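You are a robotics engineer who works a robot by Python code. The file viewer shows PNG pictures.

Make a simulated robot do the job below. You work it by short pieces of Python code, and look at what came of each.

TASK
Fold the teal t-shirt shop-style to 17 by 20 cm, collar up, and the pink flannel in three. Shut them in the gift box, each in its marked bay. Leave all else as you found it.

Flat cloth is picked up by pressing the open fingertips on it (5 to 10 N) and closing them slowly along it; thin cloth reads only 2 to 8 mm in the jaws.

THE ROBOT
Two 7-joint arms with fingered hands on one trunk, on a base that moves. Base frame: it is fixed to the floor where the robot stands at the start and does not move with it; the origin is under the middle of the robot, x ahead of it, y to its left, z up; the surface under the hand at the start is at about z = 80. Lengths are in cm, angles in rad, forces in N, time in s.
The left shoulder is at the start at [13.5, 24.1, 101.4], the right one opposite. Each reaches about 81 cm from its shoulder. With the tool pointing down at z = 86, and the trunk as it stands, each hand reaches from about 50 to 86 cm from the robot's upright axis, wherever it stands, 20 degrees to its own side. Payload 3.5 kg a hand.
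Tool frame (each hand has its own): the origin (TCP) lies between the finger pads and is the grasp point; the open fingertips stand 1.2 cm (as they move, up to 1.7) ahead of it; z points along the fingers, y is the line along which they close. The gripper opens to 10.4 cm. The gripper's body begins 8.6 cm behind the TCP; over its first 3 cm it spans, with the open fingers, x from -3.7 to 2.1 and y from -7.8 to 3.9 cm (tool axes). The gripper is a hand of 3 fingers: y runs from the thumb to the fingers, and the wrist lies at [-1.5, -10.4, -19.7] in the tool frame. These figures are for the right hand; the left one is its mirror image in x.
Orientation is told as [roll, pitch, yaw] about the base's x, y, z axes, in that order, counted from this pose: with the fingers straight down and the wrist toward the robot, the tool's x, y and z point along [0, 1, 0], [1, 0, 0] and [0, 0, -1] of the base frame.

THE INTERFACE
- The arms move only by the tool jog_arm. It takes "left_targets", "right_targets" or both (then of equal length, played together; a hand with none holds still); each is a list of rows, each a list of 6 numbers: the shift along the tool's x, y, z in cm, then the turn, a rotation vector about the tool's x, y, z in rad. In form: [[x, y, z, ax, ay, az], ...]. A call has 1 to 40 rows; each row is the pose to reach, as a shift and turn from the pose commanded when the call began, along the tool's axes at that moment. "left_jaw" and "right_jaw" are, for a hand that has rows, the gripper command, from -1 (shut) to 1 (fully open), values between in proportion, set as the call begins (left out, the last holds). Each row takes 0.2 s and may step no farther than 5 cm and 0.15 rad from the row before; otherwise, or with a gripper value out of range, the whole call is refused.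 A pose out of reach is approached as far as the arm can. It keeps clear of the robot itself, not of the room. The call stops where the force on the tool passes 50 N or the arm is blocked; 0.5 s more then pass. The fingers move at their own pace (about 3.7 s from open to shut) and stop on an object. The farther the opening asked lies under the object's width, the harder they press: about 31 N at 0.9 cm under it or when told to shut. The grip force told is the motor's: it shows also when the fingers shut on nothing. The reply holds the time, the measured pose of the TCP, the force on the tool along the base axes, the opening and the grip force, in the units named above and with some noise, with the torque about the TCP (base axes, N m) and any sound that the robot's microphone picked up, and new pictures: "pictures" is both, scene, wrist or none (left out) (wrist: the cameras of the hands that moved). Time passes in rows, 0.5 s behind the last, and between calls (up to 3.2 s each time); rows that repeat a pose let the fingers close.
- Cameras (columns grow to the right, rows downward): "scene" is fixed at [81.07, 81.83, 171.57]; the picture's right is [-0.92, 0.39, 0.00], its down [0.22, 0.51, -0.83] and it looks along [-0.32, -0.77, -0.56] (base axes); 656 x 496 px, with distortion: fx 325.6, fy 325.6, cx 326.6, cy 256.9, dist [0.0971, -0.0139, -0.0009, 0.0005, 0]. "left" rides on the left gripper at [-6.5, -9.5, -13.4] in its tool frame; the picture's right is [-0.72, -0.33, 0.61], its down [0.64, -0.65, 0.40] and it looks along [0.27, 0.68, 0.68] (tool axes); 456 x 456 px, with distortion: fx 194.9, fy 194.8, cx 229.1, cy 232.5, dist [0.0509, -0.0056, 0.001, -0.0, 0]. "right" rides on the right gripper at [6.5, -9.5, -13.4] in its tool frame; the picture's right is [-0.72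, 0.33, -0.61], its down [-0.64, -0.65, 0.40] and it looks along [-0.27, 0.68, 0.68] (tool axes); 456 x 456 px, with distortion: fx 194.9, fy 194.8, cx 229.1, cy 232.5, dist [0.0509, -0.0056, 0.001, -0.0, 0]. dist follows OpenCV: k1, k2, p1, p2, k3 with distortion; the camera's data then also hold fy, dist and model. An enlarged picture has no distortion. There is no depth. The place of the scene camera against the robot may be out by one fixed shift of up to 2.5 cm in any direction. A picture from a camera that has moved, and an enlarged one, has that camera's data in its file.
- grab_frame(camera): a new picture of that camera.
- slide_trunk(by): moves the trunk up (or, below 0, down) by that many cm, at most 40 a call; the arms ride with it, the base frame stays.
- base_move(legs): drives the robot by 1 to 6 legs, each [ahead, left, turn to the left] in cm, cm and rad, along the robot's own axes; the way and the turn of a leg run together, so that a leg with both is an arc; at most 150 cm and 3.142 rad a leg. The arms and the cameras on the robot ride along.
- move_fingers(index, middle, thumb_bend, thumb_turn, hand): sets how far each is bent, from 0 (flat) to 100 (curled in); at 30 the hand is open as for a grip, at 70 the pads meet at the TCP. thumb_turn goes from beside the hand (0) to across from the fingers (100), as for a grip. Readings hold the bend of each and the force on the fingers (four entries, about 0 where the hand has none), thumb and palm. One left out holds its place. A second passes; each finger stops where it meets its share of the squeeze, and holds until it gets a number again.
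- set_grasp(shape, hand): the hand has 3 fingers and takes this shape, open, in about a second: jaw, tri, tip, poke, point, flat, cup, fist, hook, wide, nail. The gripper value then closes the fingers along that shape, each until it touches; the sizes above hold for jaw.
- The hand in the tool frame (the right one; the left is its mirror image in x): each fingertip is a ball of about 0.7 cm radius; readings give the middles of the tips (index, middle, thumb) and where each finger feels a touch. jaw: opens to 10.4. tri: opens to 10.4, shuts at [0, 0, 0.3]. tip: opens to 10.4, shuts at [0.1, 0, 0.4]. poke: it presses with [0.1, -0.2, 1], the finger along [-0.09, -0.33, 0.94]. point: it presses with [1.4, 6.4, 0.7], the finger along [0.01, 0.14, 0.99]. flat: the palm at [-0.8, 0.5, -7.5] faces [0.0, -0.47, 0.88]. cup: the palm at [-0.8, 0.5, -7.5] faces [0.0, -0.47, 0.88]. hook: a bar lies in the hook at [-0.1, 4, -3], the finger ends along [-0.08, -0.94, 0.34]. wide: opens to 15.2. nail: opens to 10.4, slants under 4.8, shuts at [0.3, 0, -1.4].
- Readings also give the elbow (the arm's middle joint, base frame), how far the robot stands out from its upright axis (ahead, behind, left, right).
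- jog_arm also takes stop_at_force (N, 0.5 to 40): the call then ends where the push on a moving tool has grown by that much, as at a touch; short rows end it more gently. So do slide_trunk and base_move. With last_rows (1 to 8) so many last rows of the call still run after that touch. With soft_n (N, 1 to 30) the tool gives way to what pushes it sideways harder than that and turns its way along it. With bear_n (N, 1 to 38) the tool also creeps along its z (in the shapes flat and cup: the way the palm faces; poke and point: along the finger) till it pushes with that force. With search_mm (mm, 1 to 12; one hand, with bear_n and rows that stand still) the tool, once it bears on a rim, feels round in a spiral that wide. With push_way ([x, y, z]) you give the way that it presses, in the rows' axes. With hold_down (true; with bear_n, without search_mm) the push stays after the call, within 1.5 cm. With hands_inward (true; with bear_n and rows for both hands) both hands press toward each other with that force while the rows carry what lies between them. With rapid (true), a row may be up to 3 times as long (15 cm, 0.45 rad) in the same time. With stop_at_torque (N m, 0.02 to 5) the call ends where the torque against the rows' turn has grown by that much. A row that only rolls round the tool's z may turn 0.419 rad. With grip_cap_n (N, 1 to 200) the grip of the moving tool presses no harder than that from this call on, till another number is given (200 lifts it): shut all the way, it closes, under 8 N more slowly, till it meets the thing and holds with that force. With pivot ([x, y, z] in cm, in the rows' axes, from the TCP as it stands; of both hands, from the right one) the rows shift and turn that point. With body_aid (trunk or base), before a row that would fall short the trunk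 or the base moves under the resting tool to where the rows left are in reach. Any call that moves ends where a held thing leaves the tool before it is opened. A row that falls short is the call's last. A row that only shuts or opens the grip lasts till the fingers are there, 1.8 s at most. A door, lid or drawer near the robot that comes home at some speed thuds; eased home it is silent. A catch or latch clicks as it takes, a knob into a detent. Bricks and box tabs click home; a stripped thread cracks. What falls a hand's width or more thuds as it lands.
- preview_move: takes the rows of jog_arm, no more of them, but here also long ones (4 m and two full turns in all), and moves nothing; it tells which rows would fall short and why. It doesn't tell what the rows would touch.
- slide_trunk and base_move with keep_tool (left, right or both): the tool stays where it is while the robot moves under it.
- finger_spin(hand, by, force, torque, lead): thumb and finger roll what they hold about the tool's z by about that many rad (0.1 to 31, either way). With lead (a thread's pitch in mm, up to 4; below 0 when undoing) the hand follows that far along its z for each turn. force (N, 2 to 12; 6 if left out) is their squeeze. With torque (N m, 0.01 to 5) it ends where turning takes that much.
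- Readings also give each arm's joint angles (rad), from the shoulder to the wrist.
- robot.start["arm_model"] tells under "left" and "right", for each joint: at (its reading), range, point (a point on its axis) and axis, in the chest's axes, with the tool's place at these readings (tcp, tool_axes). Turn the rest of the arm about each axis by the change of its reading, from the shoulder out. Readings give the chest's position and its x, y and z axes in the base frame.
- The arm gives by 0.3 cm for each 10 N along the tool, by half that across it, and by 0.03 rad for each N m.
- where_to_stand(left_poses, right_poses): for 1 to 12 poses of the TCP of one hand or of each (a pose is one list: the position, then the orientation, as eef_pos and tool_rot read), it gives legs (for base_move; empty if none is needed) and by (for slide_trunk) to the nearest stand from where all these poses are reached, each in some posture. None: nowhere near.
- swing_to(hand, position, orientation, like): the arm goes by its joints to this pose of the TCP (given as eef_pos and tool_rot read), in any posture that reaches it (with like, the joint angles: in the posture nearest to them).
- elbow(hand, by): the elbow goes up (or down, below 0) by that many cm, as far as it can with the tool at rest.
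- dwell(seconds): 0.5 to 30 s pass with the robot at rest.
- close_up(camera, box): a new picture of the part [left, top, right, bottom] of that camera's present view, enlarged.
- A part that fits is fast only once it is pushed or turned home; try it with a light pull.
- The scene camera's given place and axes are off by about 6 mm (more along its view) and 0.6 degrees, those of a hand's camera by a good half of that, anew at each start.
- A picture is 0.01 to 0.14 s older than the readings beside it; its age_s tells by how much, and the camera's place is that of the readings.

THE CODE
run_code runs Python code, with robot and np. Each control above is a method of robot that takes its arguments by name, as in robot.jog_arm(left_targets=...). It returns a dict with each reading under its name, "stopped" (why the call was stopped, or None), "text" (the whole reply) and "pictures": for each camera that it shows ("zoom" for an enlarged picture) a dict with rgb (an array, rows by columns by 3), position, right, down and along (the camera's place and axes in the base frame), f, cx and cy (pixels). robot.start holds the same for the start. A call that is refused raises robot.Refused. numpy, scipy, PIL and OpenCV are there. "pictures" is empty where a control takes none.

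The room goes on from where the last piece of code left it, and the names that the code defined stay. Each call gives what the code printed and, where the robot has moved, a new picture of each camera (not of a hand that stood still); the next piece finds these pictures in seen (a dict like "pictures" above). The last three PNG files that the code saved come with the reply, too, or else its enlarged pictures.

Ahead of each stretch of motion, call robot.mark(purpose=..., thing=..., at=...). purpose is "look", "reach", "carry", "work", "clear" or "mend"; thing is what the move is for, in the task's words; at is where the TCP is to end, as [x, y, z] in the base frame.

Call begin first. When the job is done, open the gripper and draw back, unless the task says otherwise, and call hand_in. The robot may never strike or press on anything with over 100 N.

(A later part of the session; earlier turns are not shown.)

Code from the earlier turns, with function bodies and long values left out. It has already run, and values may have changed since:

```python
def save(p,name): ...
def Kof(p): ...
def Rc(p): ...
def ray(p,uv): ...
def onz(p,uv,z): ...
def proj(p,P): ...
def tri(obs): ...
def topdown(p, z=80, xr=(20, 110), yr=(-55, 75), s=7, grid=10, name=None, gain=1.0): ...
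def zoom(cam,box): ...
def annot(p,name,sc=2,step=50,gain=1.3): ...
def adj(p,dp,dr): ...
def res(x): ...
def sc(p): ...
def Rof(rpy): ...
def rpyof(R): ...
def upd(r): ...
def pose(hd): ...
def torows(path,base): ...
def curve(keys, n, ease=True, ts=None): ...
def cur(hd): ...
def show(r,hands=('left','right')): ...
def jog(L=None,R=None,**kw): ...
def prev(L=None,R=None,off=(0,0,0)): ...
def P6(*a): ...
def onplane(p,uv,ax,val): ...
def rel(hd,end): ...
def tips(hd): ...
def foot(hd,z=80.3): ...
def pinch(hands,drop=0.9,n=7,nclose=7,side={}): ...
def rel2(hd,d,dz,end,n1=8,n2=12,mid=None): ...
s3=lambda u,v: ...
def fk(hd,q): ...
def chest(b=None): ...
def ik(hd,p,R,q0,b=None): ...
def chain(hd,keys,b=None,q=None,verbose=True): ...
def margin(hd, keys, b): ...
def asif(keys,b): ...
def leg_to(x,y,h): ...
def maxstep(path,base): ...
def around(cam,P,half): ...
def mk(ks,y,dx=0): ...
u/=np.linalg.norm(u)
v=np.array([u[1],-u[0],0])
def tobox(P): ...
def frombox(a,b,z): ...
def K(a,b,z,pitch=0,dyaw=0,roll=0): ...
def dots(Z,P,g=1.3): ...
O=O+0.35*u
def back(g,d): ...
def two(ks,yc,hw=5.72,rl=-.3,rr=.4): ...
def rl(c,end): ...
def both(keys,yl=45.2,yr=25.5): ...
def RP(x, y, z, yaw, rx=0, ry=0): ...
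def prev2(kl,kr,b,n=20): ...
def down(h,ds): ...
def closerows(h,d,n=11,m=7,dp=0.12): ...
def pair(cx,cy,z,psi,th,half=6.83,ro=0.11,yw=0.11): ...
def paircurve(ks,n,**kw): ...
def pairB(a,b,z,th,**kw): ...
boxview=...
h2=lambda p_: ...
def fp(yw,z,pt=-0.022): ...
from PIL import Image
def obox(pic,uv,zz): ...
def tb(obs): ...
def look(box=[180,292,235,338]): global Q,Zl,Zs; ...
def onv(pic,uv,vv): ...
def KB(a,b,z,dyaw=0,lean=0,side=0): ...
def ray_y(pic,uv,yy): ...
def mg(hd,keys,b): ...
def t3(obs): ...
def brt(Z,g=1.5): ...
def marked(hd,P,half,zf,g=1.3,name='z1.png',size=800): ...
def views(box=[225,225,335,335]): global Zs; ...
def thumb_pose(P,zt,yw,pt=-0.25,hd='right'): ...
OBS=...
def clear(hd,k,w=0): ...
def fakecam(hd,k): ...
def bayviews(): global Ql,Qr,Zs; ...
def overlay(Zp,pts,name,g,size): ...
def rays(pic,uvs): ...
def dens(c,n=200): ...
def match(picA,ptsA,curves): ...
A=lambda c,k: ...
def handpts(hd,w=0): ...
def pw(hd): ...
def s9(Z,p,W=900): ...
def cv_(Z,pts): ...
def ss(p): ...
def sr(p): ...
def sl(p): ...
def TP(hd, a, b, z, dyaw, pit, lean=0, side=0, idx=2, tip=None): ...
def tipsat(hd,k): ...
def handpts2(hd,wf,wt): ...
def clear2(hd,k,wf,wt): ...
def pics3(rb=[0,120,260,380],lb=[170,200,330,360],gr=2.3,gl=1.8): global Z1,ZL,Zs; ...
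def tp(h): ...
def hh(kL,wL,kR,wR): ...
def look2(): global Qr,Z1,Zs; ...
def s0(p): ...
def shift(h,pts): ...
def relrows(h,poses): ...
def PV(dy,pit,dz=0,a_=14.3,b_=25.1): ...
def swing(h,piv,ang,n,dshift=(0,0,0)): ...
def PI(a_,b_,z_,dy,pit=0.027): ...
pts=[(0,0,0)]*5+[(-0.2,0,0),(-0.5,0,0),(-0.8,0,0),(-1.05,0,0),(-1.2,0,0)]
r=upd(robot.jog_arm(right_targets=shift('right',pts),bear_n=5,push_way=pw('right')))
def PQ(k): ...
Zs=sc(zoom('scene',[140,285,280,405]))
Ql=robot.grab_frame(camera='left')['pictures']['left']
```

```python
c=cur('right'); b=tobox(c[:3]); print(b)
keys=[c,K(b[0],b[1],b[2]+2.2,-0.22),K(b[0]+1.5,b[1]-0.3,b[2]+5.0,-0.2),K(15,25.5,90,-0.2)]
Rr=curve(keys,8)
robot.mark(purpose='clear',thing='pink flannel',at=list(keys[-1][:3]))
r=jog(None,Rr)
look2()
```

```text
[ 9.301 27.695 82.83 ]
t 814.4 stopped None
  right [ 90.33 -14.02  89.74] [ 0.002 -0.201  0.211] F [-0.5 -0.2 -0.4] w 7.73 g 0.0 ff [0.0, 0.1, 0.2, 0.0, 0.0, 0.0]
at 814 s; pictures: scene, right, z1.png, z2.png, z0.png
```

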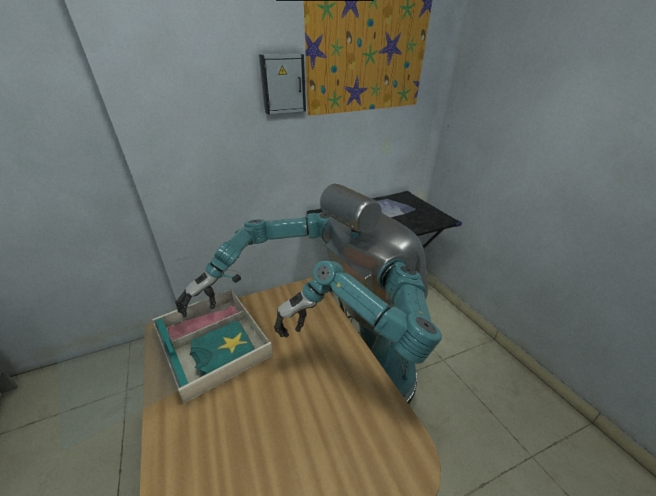

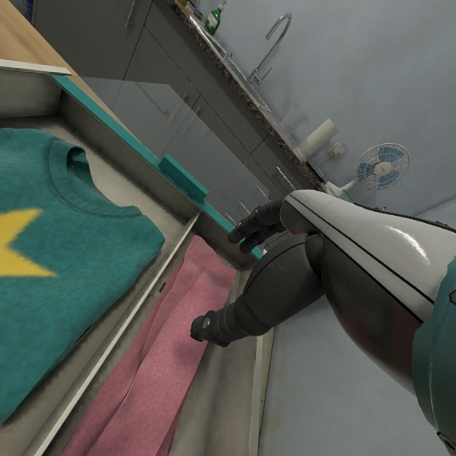

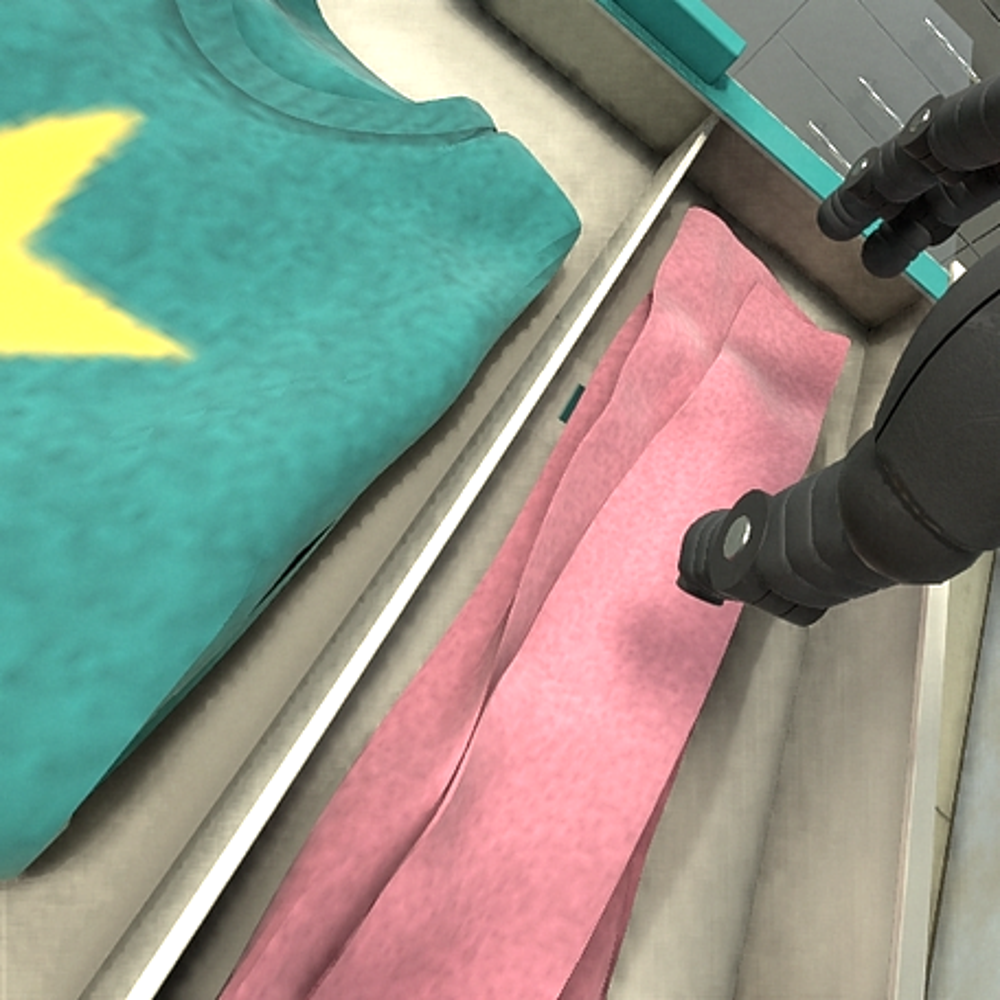

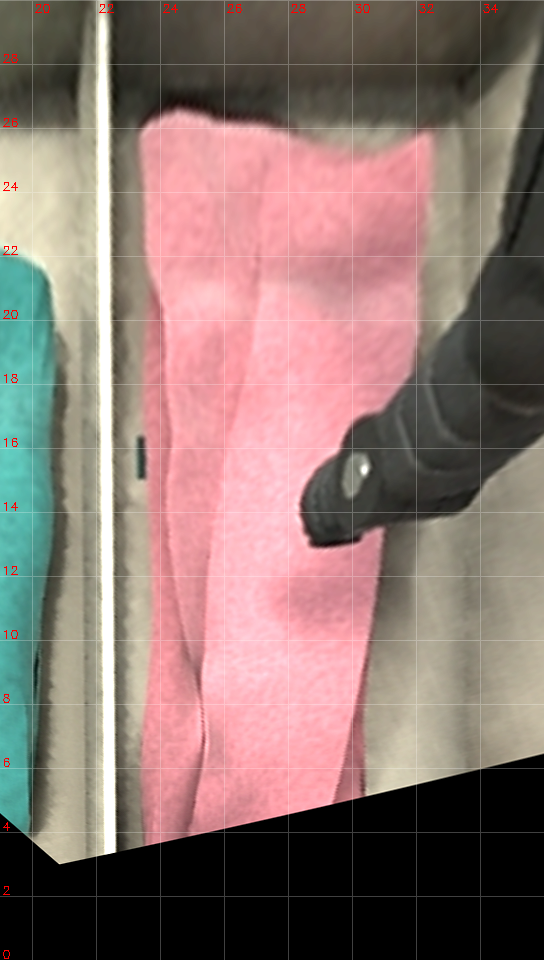

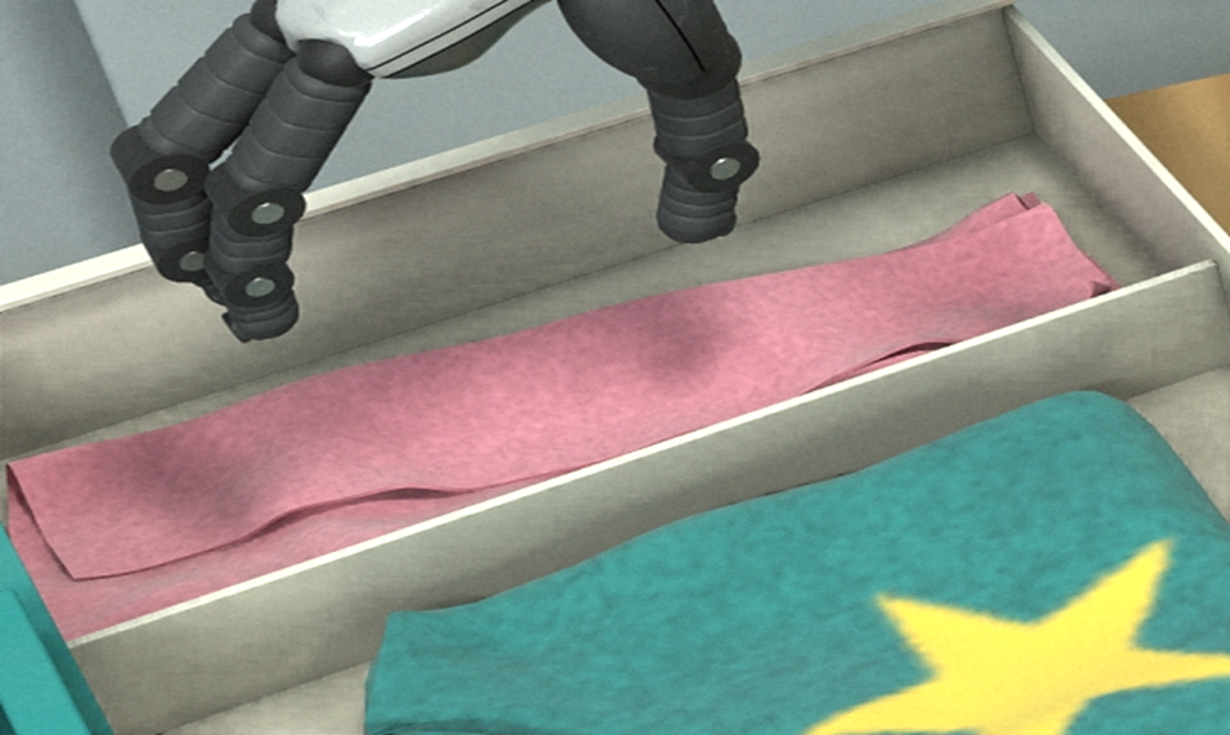

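```python
Qr=robot.grab_frame(camera='right')['pictures']['right']
Zh=zoom('right',[130,130,240,240])
boxview(Zh,87.3,'z2.png',1.9,ar=(22,31),br=(10,24),s=50)
Zs=sc(zoom('scene',[150,320,200,370]))
boxview(Zs,87.3,'z0.png',1.6,ar=(22,31),br=(10,24),s=50)
for pit in (-0.2,-0.25):
    keys=[cur('right'),K(21,20.5,89.6,pit),K(25.6,17.6,88.8,pit),K(26.6,17.2,87.9,pit),K(26.7,17.2,87.0,pit)]
    Rr=list(curve(keys,12))
    p=prev(None,Rr); print(pit)
```

```text
right hand would fall short: row 10, 11, 12 (row 10: the arm is stretched; short by 0.6 cm and 0.0 rad; the last pose is in reach with the trunk moved by -5.0 cm; with body_aid the robot looks for a place from which the rows are in reach)
right fingertips at the last pose, as now bent (base frame): [[104.3, -1.9, 87.5], [104.8, -3.5, 87.5], [95.6, -4.4, 85.8]]
-0.2
right hand would fall short: row 11, 12 (row 11: the arm is stretched; short by 0.5 cm and 0.0 rad; the last pose is in reach with the trunk moved by -5.0 cm; with body_aid the robot looks for a place from which the rows are in reach)
right fingertips at the last pose, as now bent (base frame): [[104.3, -1.9, 87.7], [104.8, -3.6, 87.8], [95.7, -4.3, 85.6]]
-0.25
at 814 s; pictures: scene, z2.png, z0.png
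```

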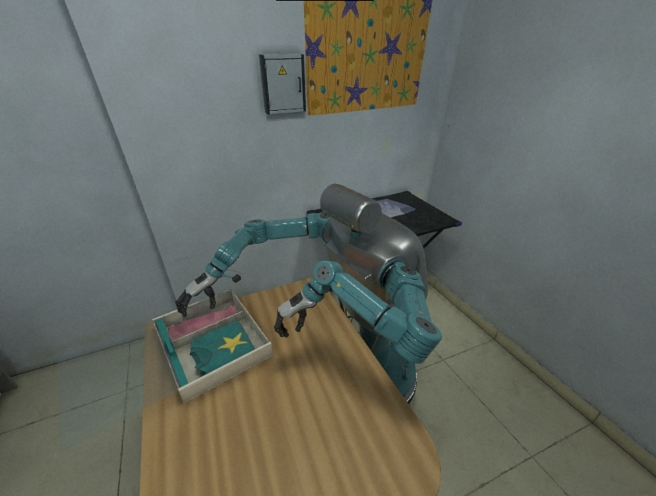

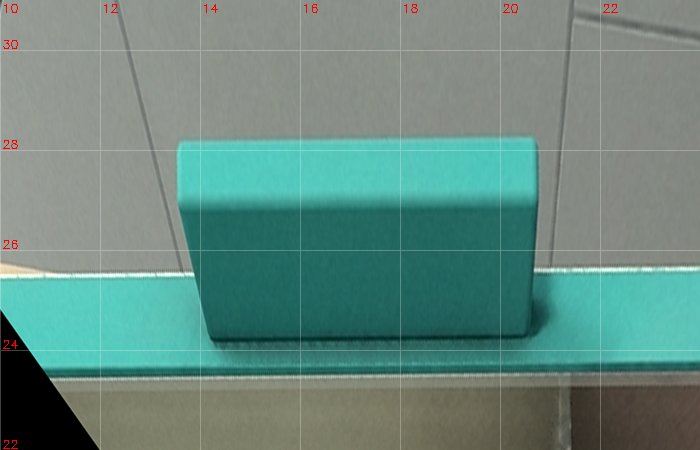

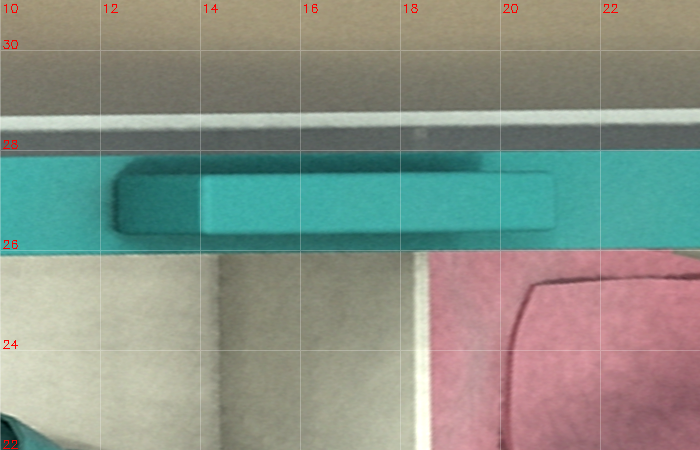

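```python
import io,contextlib
for lean,side in ((0.2,0.15),(0.22,0.25),(0.25,0.2),(0.28,0.2),(0.3,0.1)):
    keys=[cur('right'),KB(21,20.5,89.6,0,lean,side*.7),KB(25.6,17.6,88.9,0,lean,side),KB(26.6,17.2,88.0,0,lean,side),KB(26.8,17.1,87.1,0,lean,side)]
    Rr=list(curve(keys,12))+[PQ(KB(a,17.1,87.1,0,lean,side)) for a in np.linspace(24,1.1,10)]
    with contextlib.redirect_stdout(io.StringIO()): p=prev(None,Rr)
    print(lean,side,p['text'][:130].split('\n')[0])
```

```text
0.2 0.15 right hand would fall short: row 11, 12 (row 11: the arm is stretched; short by 0.8 cm and 0.0 rad; another posture of the arm rea
0.22 0.25 every row is in reach
0.25 0.2 every row is in reach
0.28 0.2 every row is in reach
0.3 0.1 every row is in reach
at 814 s; pictures: scene
```

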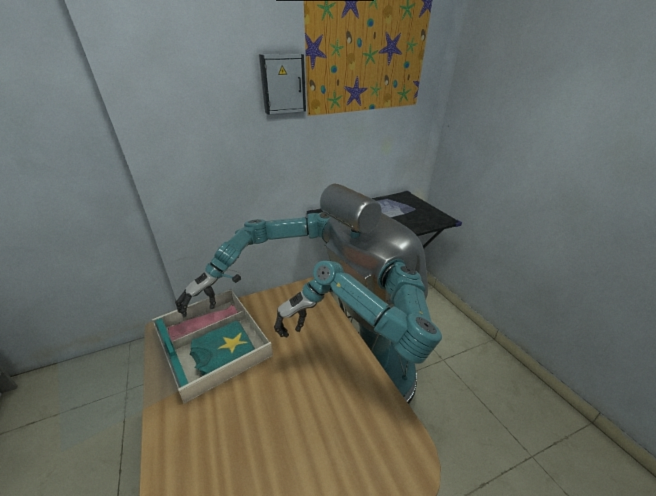

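```python
lean,side=0.26,0.22
keys=[cur('right'),KB(21,20.5,89.8,0,lean,side*.7),KB(25.6,17.6,89.1,0,lean,side),KB(26.6,17.2,88.1,0,lean,side),KB(26.8,17.1,87.15,0,lean,side)]
Rr=list(curve(keys,12))
robot.mark(purpose='reach',thing='gift box lid',at=list(keys[-1][:3]))
r=jog(None,Rr,right_jaw=-0.38,grip_cap_n=15)
print([np.round(tobox(x),1) for x in tips('right')], np.round(tobox(cur('right')[:3]),1))
Z1=zoom('right',[160,200,300,340]); Image.fromarray(brt(Z1,1.9)).resize((900,900),Image.BICUBIC).save('z1.png')
Zs=sc(zoom('scene',[140,305,200,365])); Image.fromarray(brt(Zs,1.6)).resize((900,900),Image.BICUBIC).save('z0.png')
```

```text
t 817.3 stopped None
  right [100.17  -3.28  87.14] [ 0.222 -0.258  0.209] F [-0.8  0.4 -0.2] w 3.39 g 0.1 ff [0.0, 0.0, 0.0, 0.0, 0.0, 0.1]
[array([29.1, 16.4, 87.5]), array([29.2, 18.1, 87.1]), array([24.6, 17. , 86.2])] [26.8 17.1 87.1]
at 817 s; pictures: scene, right, z1.png, z0.png
```

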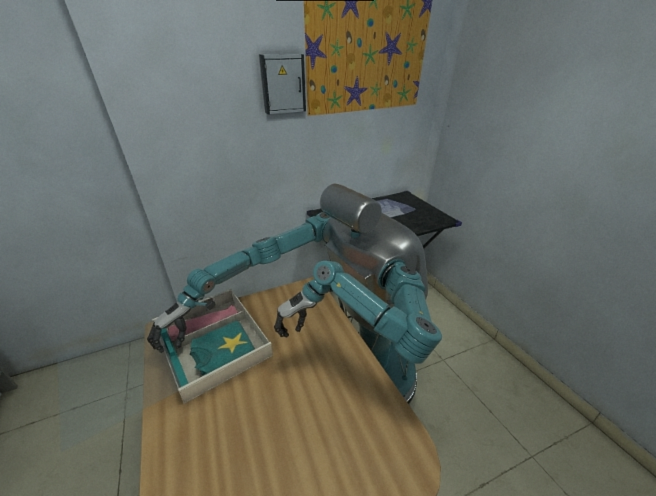

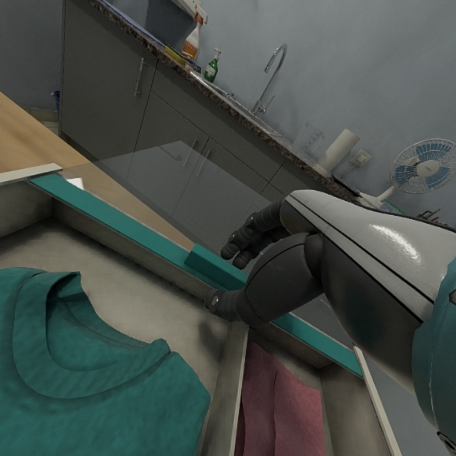

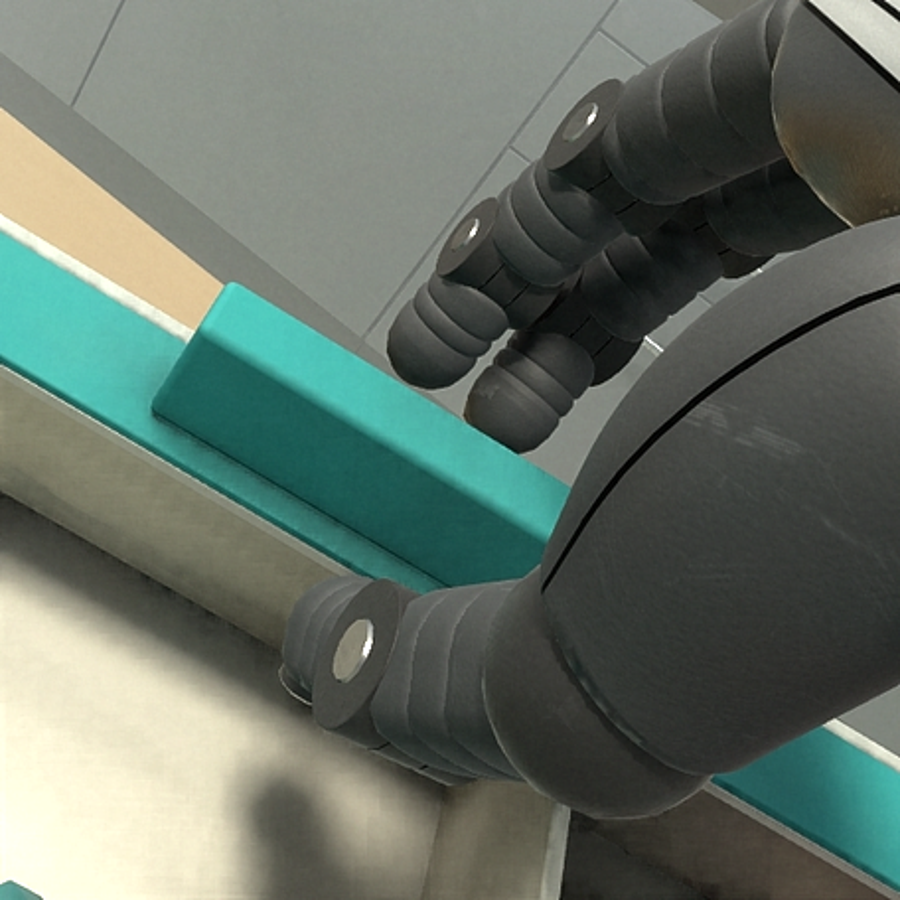

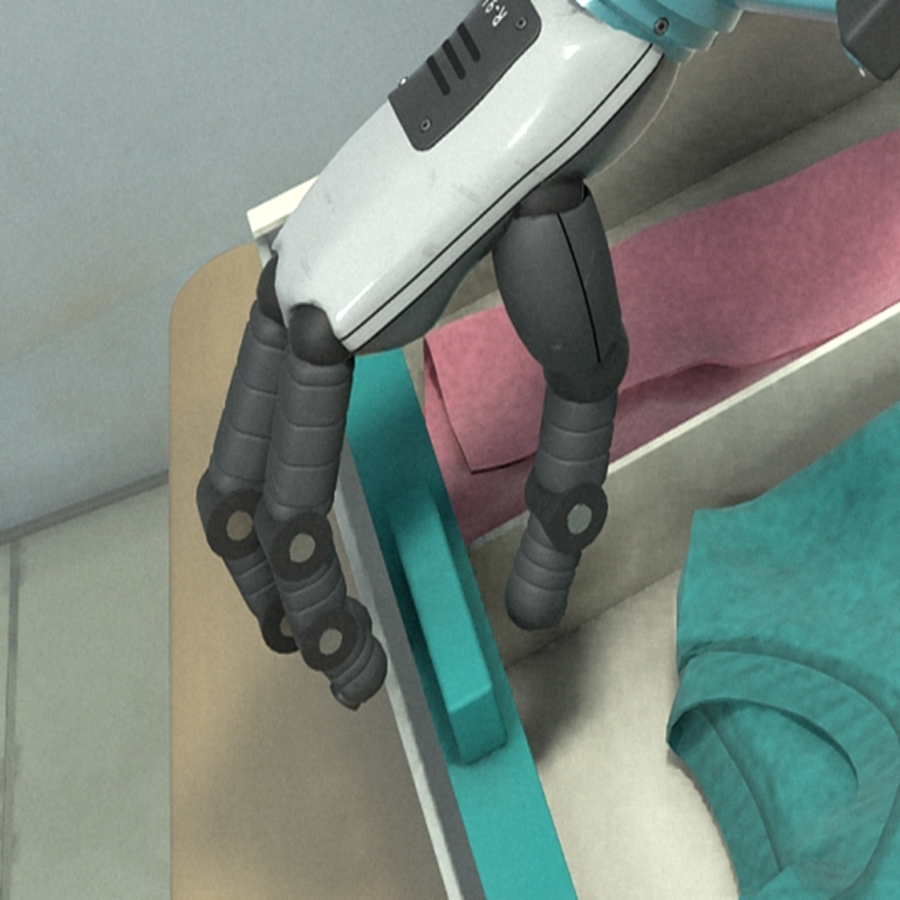

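```python
robot.mark(purpose='work',thing='gift box lid',at=list(frombox(1.2,17.1,87.1)))
r=upd(robot.jog_arm(right_targets=[[0,0,0,0,0,0]],right_jaw=-1,grip_cap_n=12)); show(r,['right'])
print([np.round(tobox(x),1) for x in tips('right')], np.round(tobox(cur('right')[:3]),1))
Z1=zoom('right',[160,200,300,340]); Image.fromarray(brt(Z1,1.9)).resize((900,900),Image.BICUBIC).save('z1.png')
Zs=sc(zoom('scene',[140,305,200,365])); Image.fromarray(brt(Zs,1.6)).resize((900,900),Image.BICUBIC).save('z0.png')
```

```text
t 819.2 stopped None
  right [100.13  -3.3   87.22] [ 0.222 -0.255  0.209] F [0.3 0.8 2.8] w 1.19 g 12.0 ff [6.2, 5.2, 0.0, 0.0, 11.5, 0.0]
[array([27.8, 16.4, 87.2]), array([27.9, 18.1, 86.9]), array([25.6, 16.9, 86.8])] [26.7 17.1 87.2]
at 819 s; pictures: scene, right, z1.png, z0.png
```

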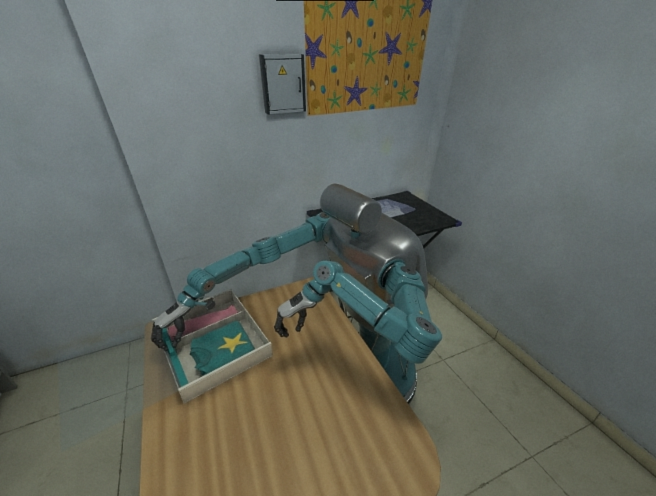

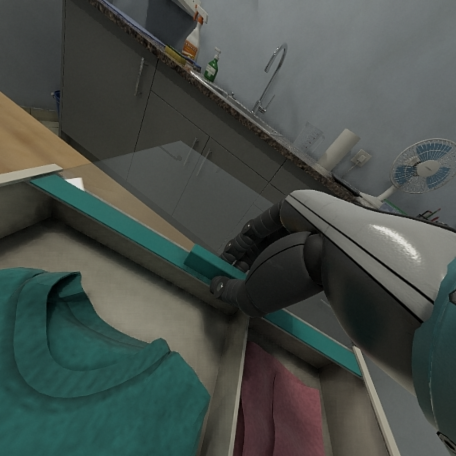

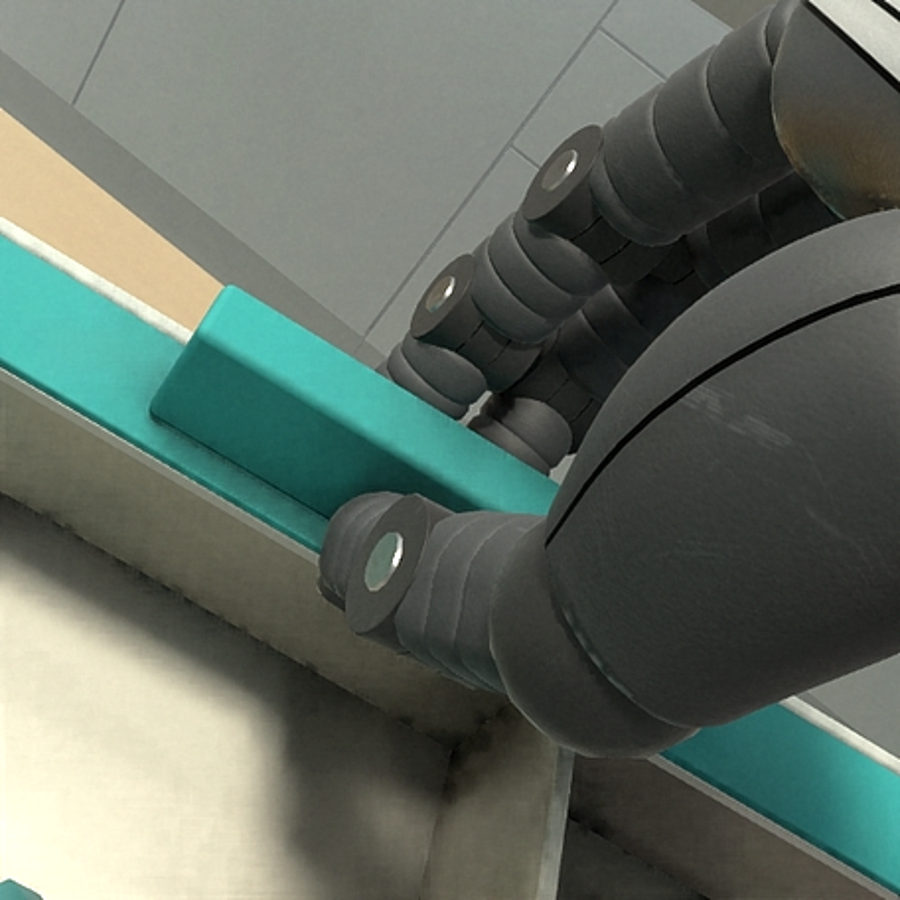

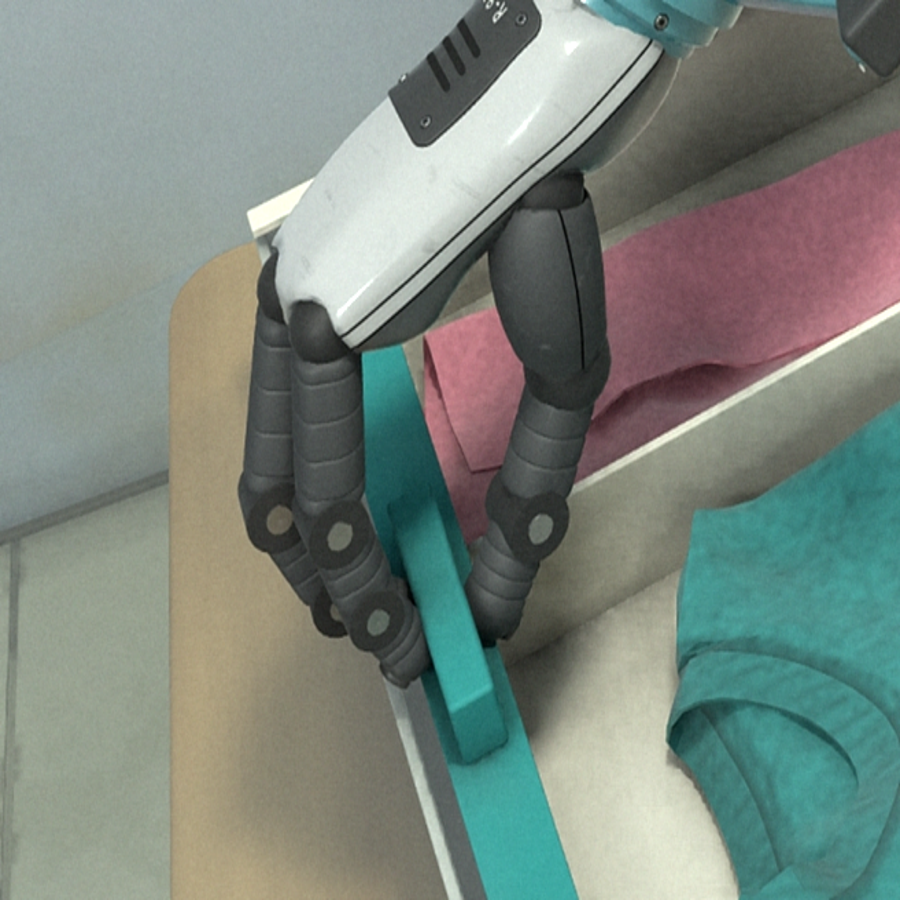

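```python
pts=[(-d,0,0.08) for d in np.linspace(0,24.0,21)[1:]]
r=upd(robot.jog_arm(right_targets=shift('right',pts),stop_at_force=7)); show(r,['right'])
print(r['text'][:600])
print(np.round(tobox(cur('right')[:3]),2))
Zs=sc(zoom('scene',[140,285,280,405])); Image.fromarray(brt(Zs,1.5)).resize((1120,960),Image.BICUBIC).save('z0.png')
ZL=zoom('left',[200,0,456,256]); Image.fromarray(brt(ZL,1.3)).resize((900,900),Image.BICUBIC).save('z4.png')
```

```text
t 829.2 stopped None
  right [76.77 -8.38 87.22] [ 0.222 -0.255  0.208] F [ 2.1 -0.9  3. ] w 1.01 g 11.6 ff [7.2, 4.4, 0.1, 0.1, 14.4, 0.0]
t: 829.2
left_eef_pos: [64.86, 14.83, 96.92]
left_tool_rot: [0.012, -0.042, -0.04]
left_ft_force: [0.1, 0.0, -0.4]
left_ft_torque: [0.0, 0.0, -0.02]
left_width: 2.1
left_grasp_force: 0.0
left_shape: jaw
left_bend: [61.0, 61.0, 62.0, 100.0]
left_finger forces: [0.0, 0.0, 0.0, 0.0, 0.0, 0.0]
left_fingertips: [[-0.59, 1.85, 0.4], [1.12, 1.89, 0.38], [0.06, -1.88, 0.3]]
left_joint angles: [2.213, 0.962, -1.391, 2.173, 1.381, -1.475, 1.023]
left_elbow: [39.5, 39.4, 108.2]
right_eef_pos: [76.77, -8.38, 87.22]
right_tool_rot: [0.222, -0.255, 0.208]
right_ft_force: [2.1, -0.9, 3.0]
right_ft_torque: [-
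[ 2.84 17.23 87.22]
at 829 s; pictures: scene, right, z0.png, z4.png
```

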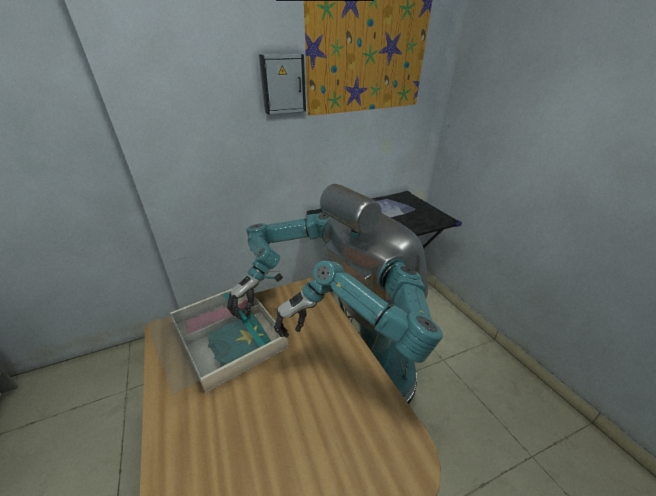

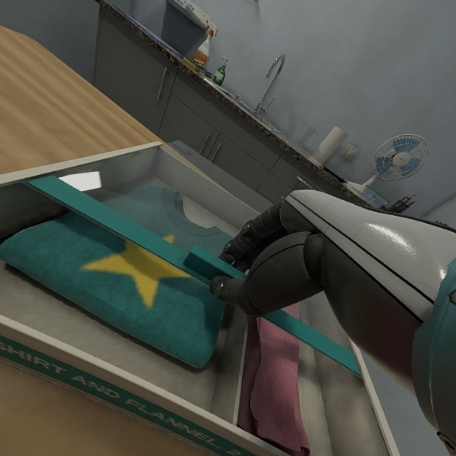

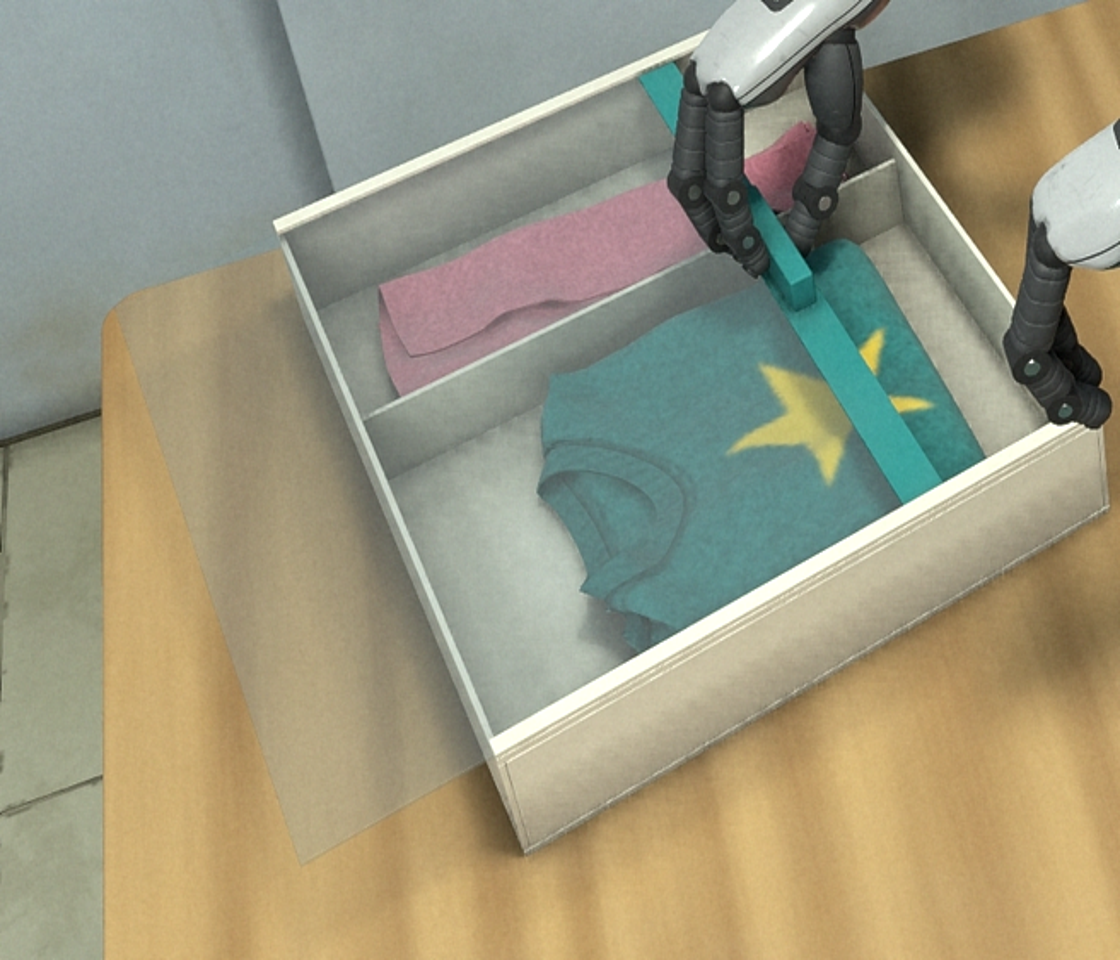

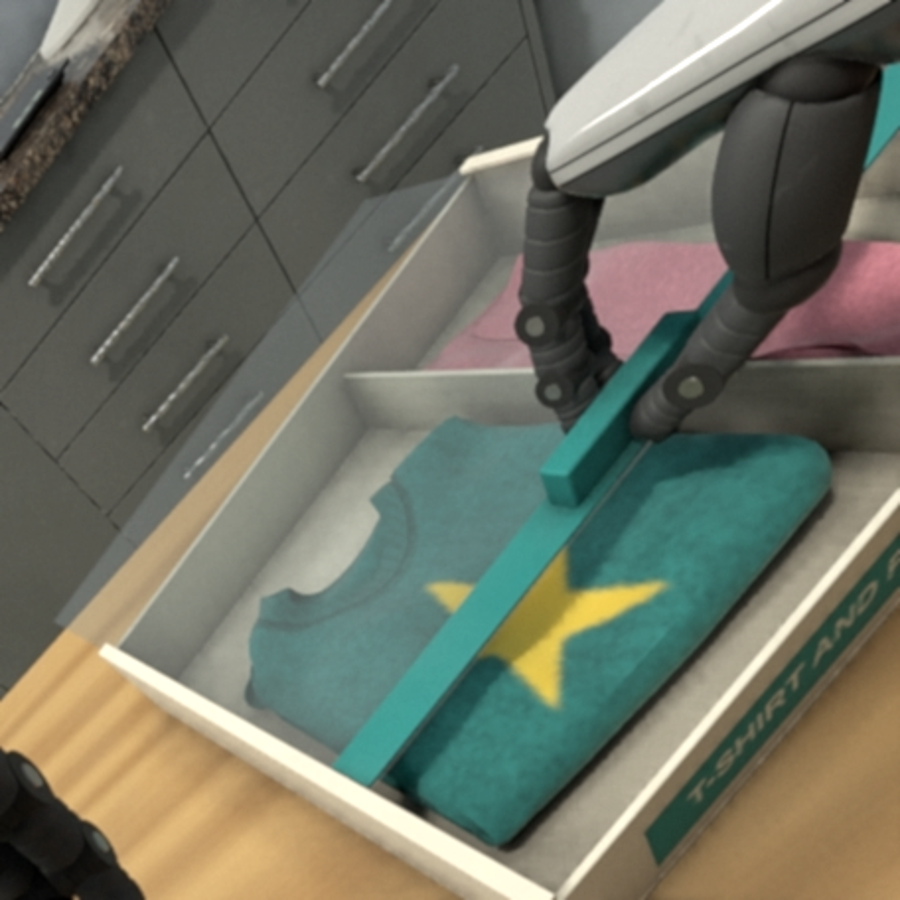

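```python
boxview(Zs,86.25,'z2.png',1.5,ar=(-12,34),br=(-4,38),s=22)
Qr=robot.grab_frame(camera='right')['pictures']['right']
boxview(Qr,85.3,'z1.png',1.9,ar=(-12,34),br=(-4,38),s=22)
Ql=robot.grab_frame(camera='left')['pictures']['left']
boxview(Ql,85.3,'z4.png',1.3,ar=(-12,34),br=(-4,38),s=22)
```

```text
at 829 s; pictures: z2.png, z1.png, z4.png
```

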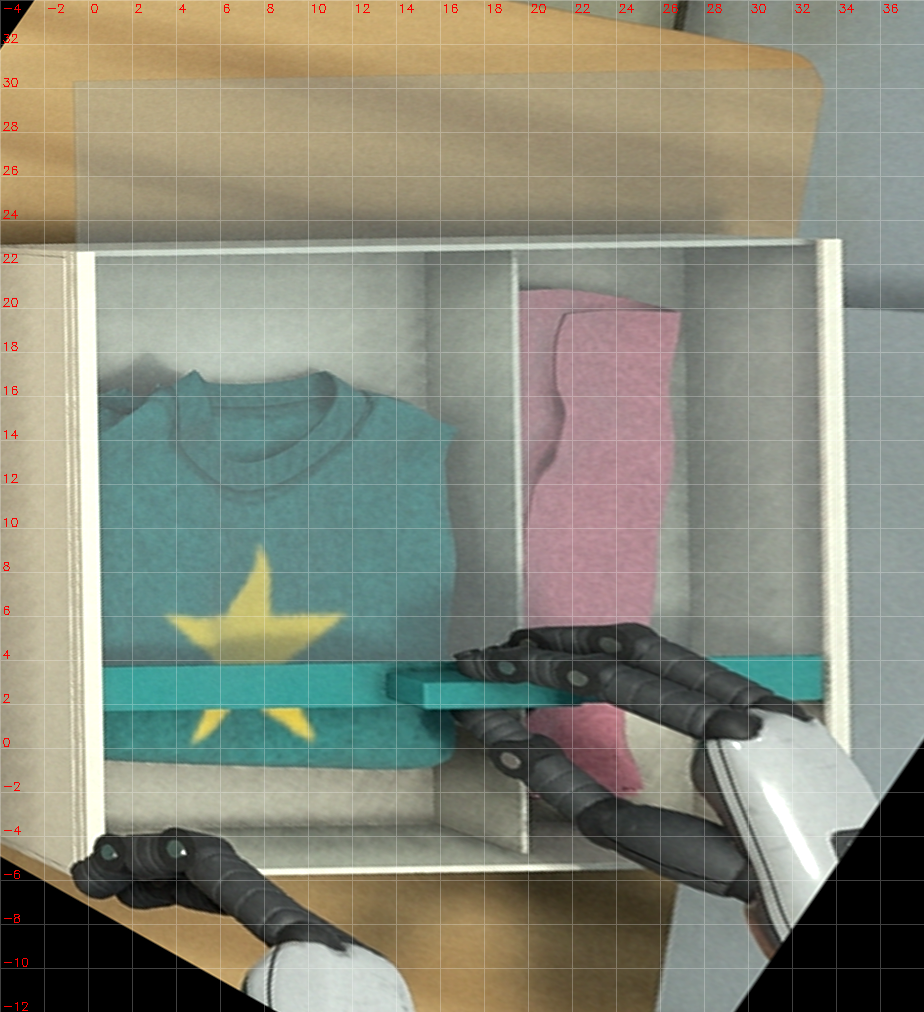

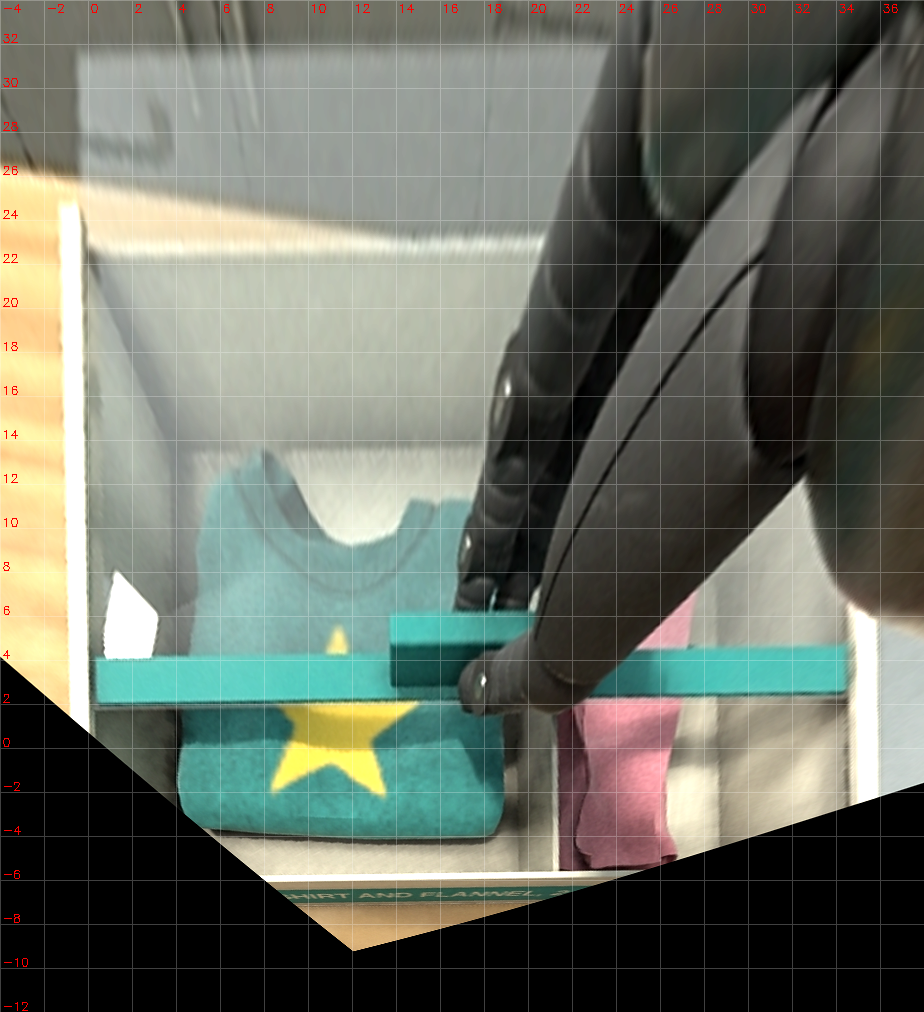

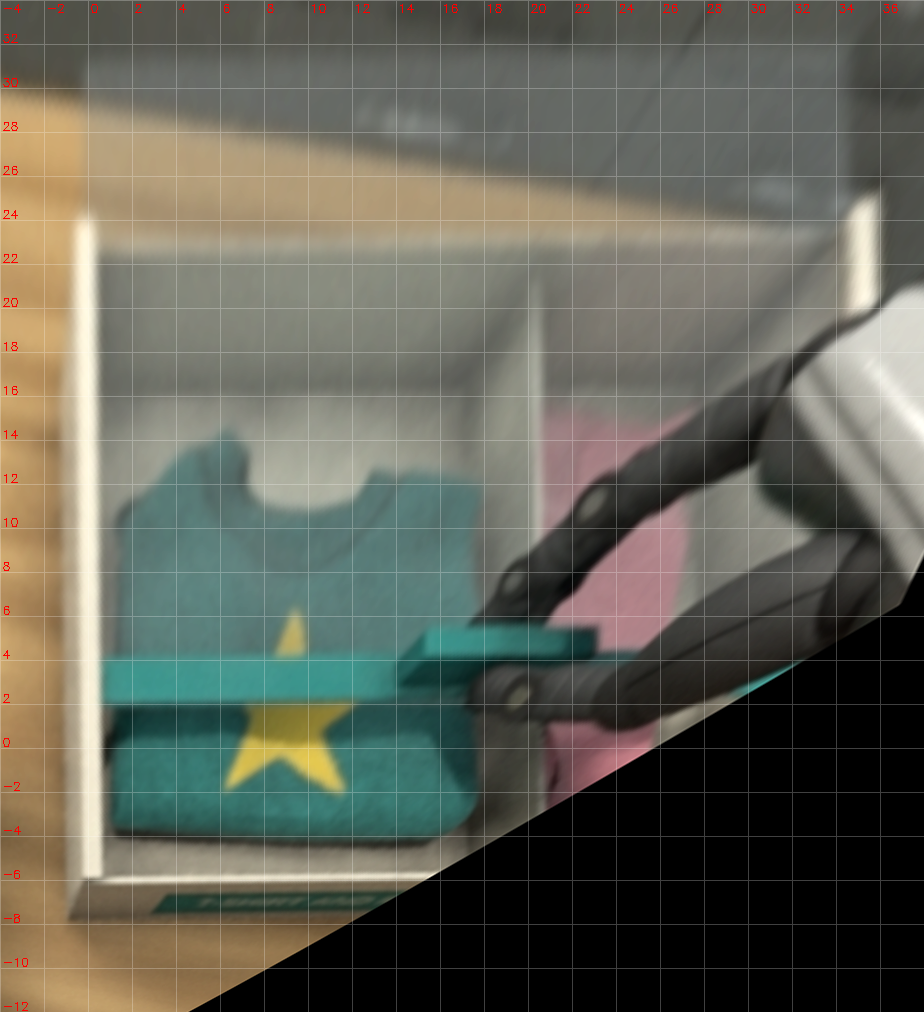

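```python
kR0=list(cur('right')); kR1=list(np.r_[cur('right')[:3]-2.2*u,cur('right')[3:]])
for dy,pit,vb in ((-0.8,-0.5,12.8),(-0.8,-0.6,13.5),(-0.6,-0.6,13),(-1.0,-0.6,13.5),(-0.9,-0.7,14.5)):
    k0=TP('left',-7.3,vb,83.2,dy,pit,idx=1); k1=TP('left',-1.0,vb,83.2,dy,pit,idx=1)
    W=handpts2('left',2.1,2.1)@Rof(k1[3:]).T+np.array(k1[:3]); B=np.c_[(W-O)@u,(W-O)@v,W[:,2]]
    low=B[B[:,2]<86.2]
    print(dy,pit,vb,hh(k0,2.1,kR0,1.0),hh(k1,2.1,kR1,1.0),tipsat('left',k1),'maxa',np.round(low[low[:,0].argmax()],1),'minz',round(B[:,2].min(),1))
```

```text
-0.8 -0.5 12.8 2.7 1.7 [[-2.2, 14.0, 83.2], [-1.0, 12.8, 83.2], [-4.1, 11.1, 81.5]] maxa [ 0.1 13.  84.1] minz 80.9
-0.8 -0.6 13.5 3.4 1.4 [[-2.2, 14.7, 83.2], [-1.0, 13.5, 83.2], [-4.0, 12.0, 81.1]] maxa [ 0.1 13.7 83.8] minz 80.6
-0.6 -0.6 13 3.6 1.4 [[-2.0, 14.4, 83.2], [-1.0, 13.0, 83.2], [-4.2, 12.1, 81.1]] maxa [ 0.1 13.  83.8] minz 80.6
-1.0 -0.6 13.5 3.3 1.7 [[-2.5, 14.4, 83.2], [-1.0, 13.5, 83.2], [-3.6, 11.4, 81.1]] maxa [ 0.  13.9 83.8] minz 80.6
-0.9 -0.7 14.5 4.1 1.0 [[-2.4, 15.5, 83.2], [-1.0, 14.5, 83.2], [-3.7, 12.9, 80.8]] maxa [ 0.  14.7 83.9] minz 80.3
at 829 s; pictures: none, as the robot has not moved
```

```python
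dy,pit,vb=-0.8,-0.55,12.6
keysL=[cur('left'),TP('left',-8.5,-2.5,92.5,-0.45,-0.2,idx=1),TP('left',-10.8,5.5,86.3,-0.7,-0.45,idx=1),TP('left',-9.6,11,83.8,dy,pit,idx=1),TP('left',-7.7,vb,83.4,dy,pit,idx=1)]
Lr=list(curve(keysL,14))
lo=np.array([-6.1,-0.3,80]);hi=np.array([23,34.6,86.3])
for p_,Rm in Lr:
    W=handpts2('left',2.1,2.1)@Rm.T+p_; B=np.c_[(W-O)@u,(W-O)@v,W[:,2]]
    d=np.maximum(lo-B,B-hi); dd=np.linalg.norm(np.maximum(d,0),axis=1)+np.minimum(d.max(1),0)
    print(np.round(tobox(p_),1),round(dd.min(),1),round(B[:,2].min(),1),hh((p_,Rm),2.1,kR0,1.0))
kE=TP('left',-1.0,vb,83.4,dy,pit,idx=1)
p=prev(Lr+list(curve([keysL[-1],kE],4)),None)
```

```text
[-5.1 -7.3 96.4] 10.5 95.3 15.9
[-6.5 -6.4 95.8] 9.5 94.6 15.6
[-8.1 -5.4 94.9] 8.4 93.7 14.6
[-9.5 -4.1 93.9] 7.4 92.7 13.1
[-10.6  -2.7  92.7] 6.5 91.4 11.7
[-11.2  -1.   91.4] 5.3 90.0 10.3
[-11.7   0.6  89.9] 4.3 88.4 8.8
[-12.2   2.2  88.3] 3.8 86.7 7.5
[-12.7   3.9  86.8] 3.5 85.2 6.6
[-13.    5.6  85.5] 3.6 83.9 6.1
[-12.8   7.5  84.4] 3.5 82.7 5.7
[-12.2   9.4  83.6] 2.9 81.8 5.2
[-11.3  10.9  83. ] 2.1 81.3 4.2
[-9.8 12.1 82.7] 0.5 81.0 3.0
left hand would fall short: row 5, 6, 7, 8, 9, 10, 11, 12, 13, 14, 15 (row 5: joint 4 at its end (1 is at the shoulder); short by 0.9 cm and 0.017 rad; another posture of the arm reaches the last pose; with body_aid the robot looks for a place from which the rows are in reach)
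left fingertips at the last pose, as now bent (base frame): [[71.1, -6.0, 83.3], [72.1, -4.7, 83.4], [68.7, -3.7, 81.5]]
at 829 s; pictures: scene
```

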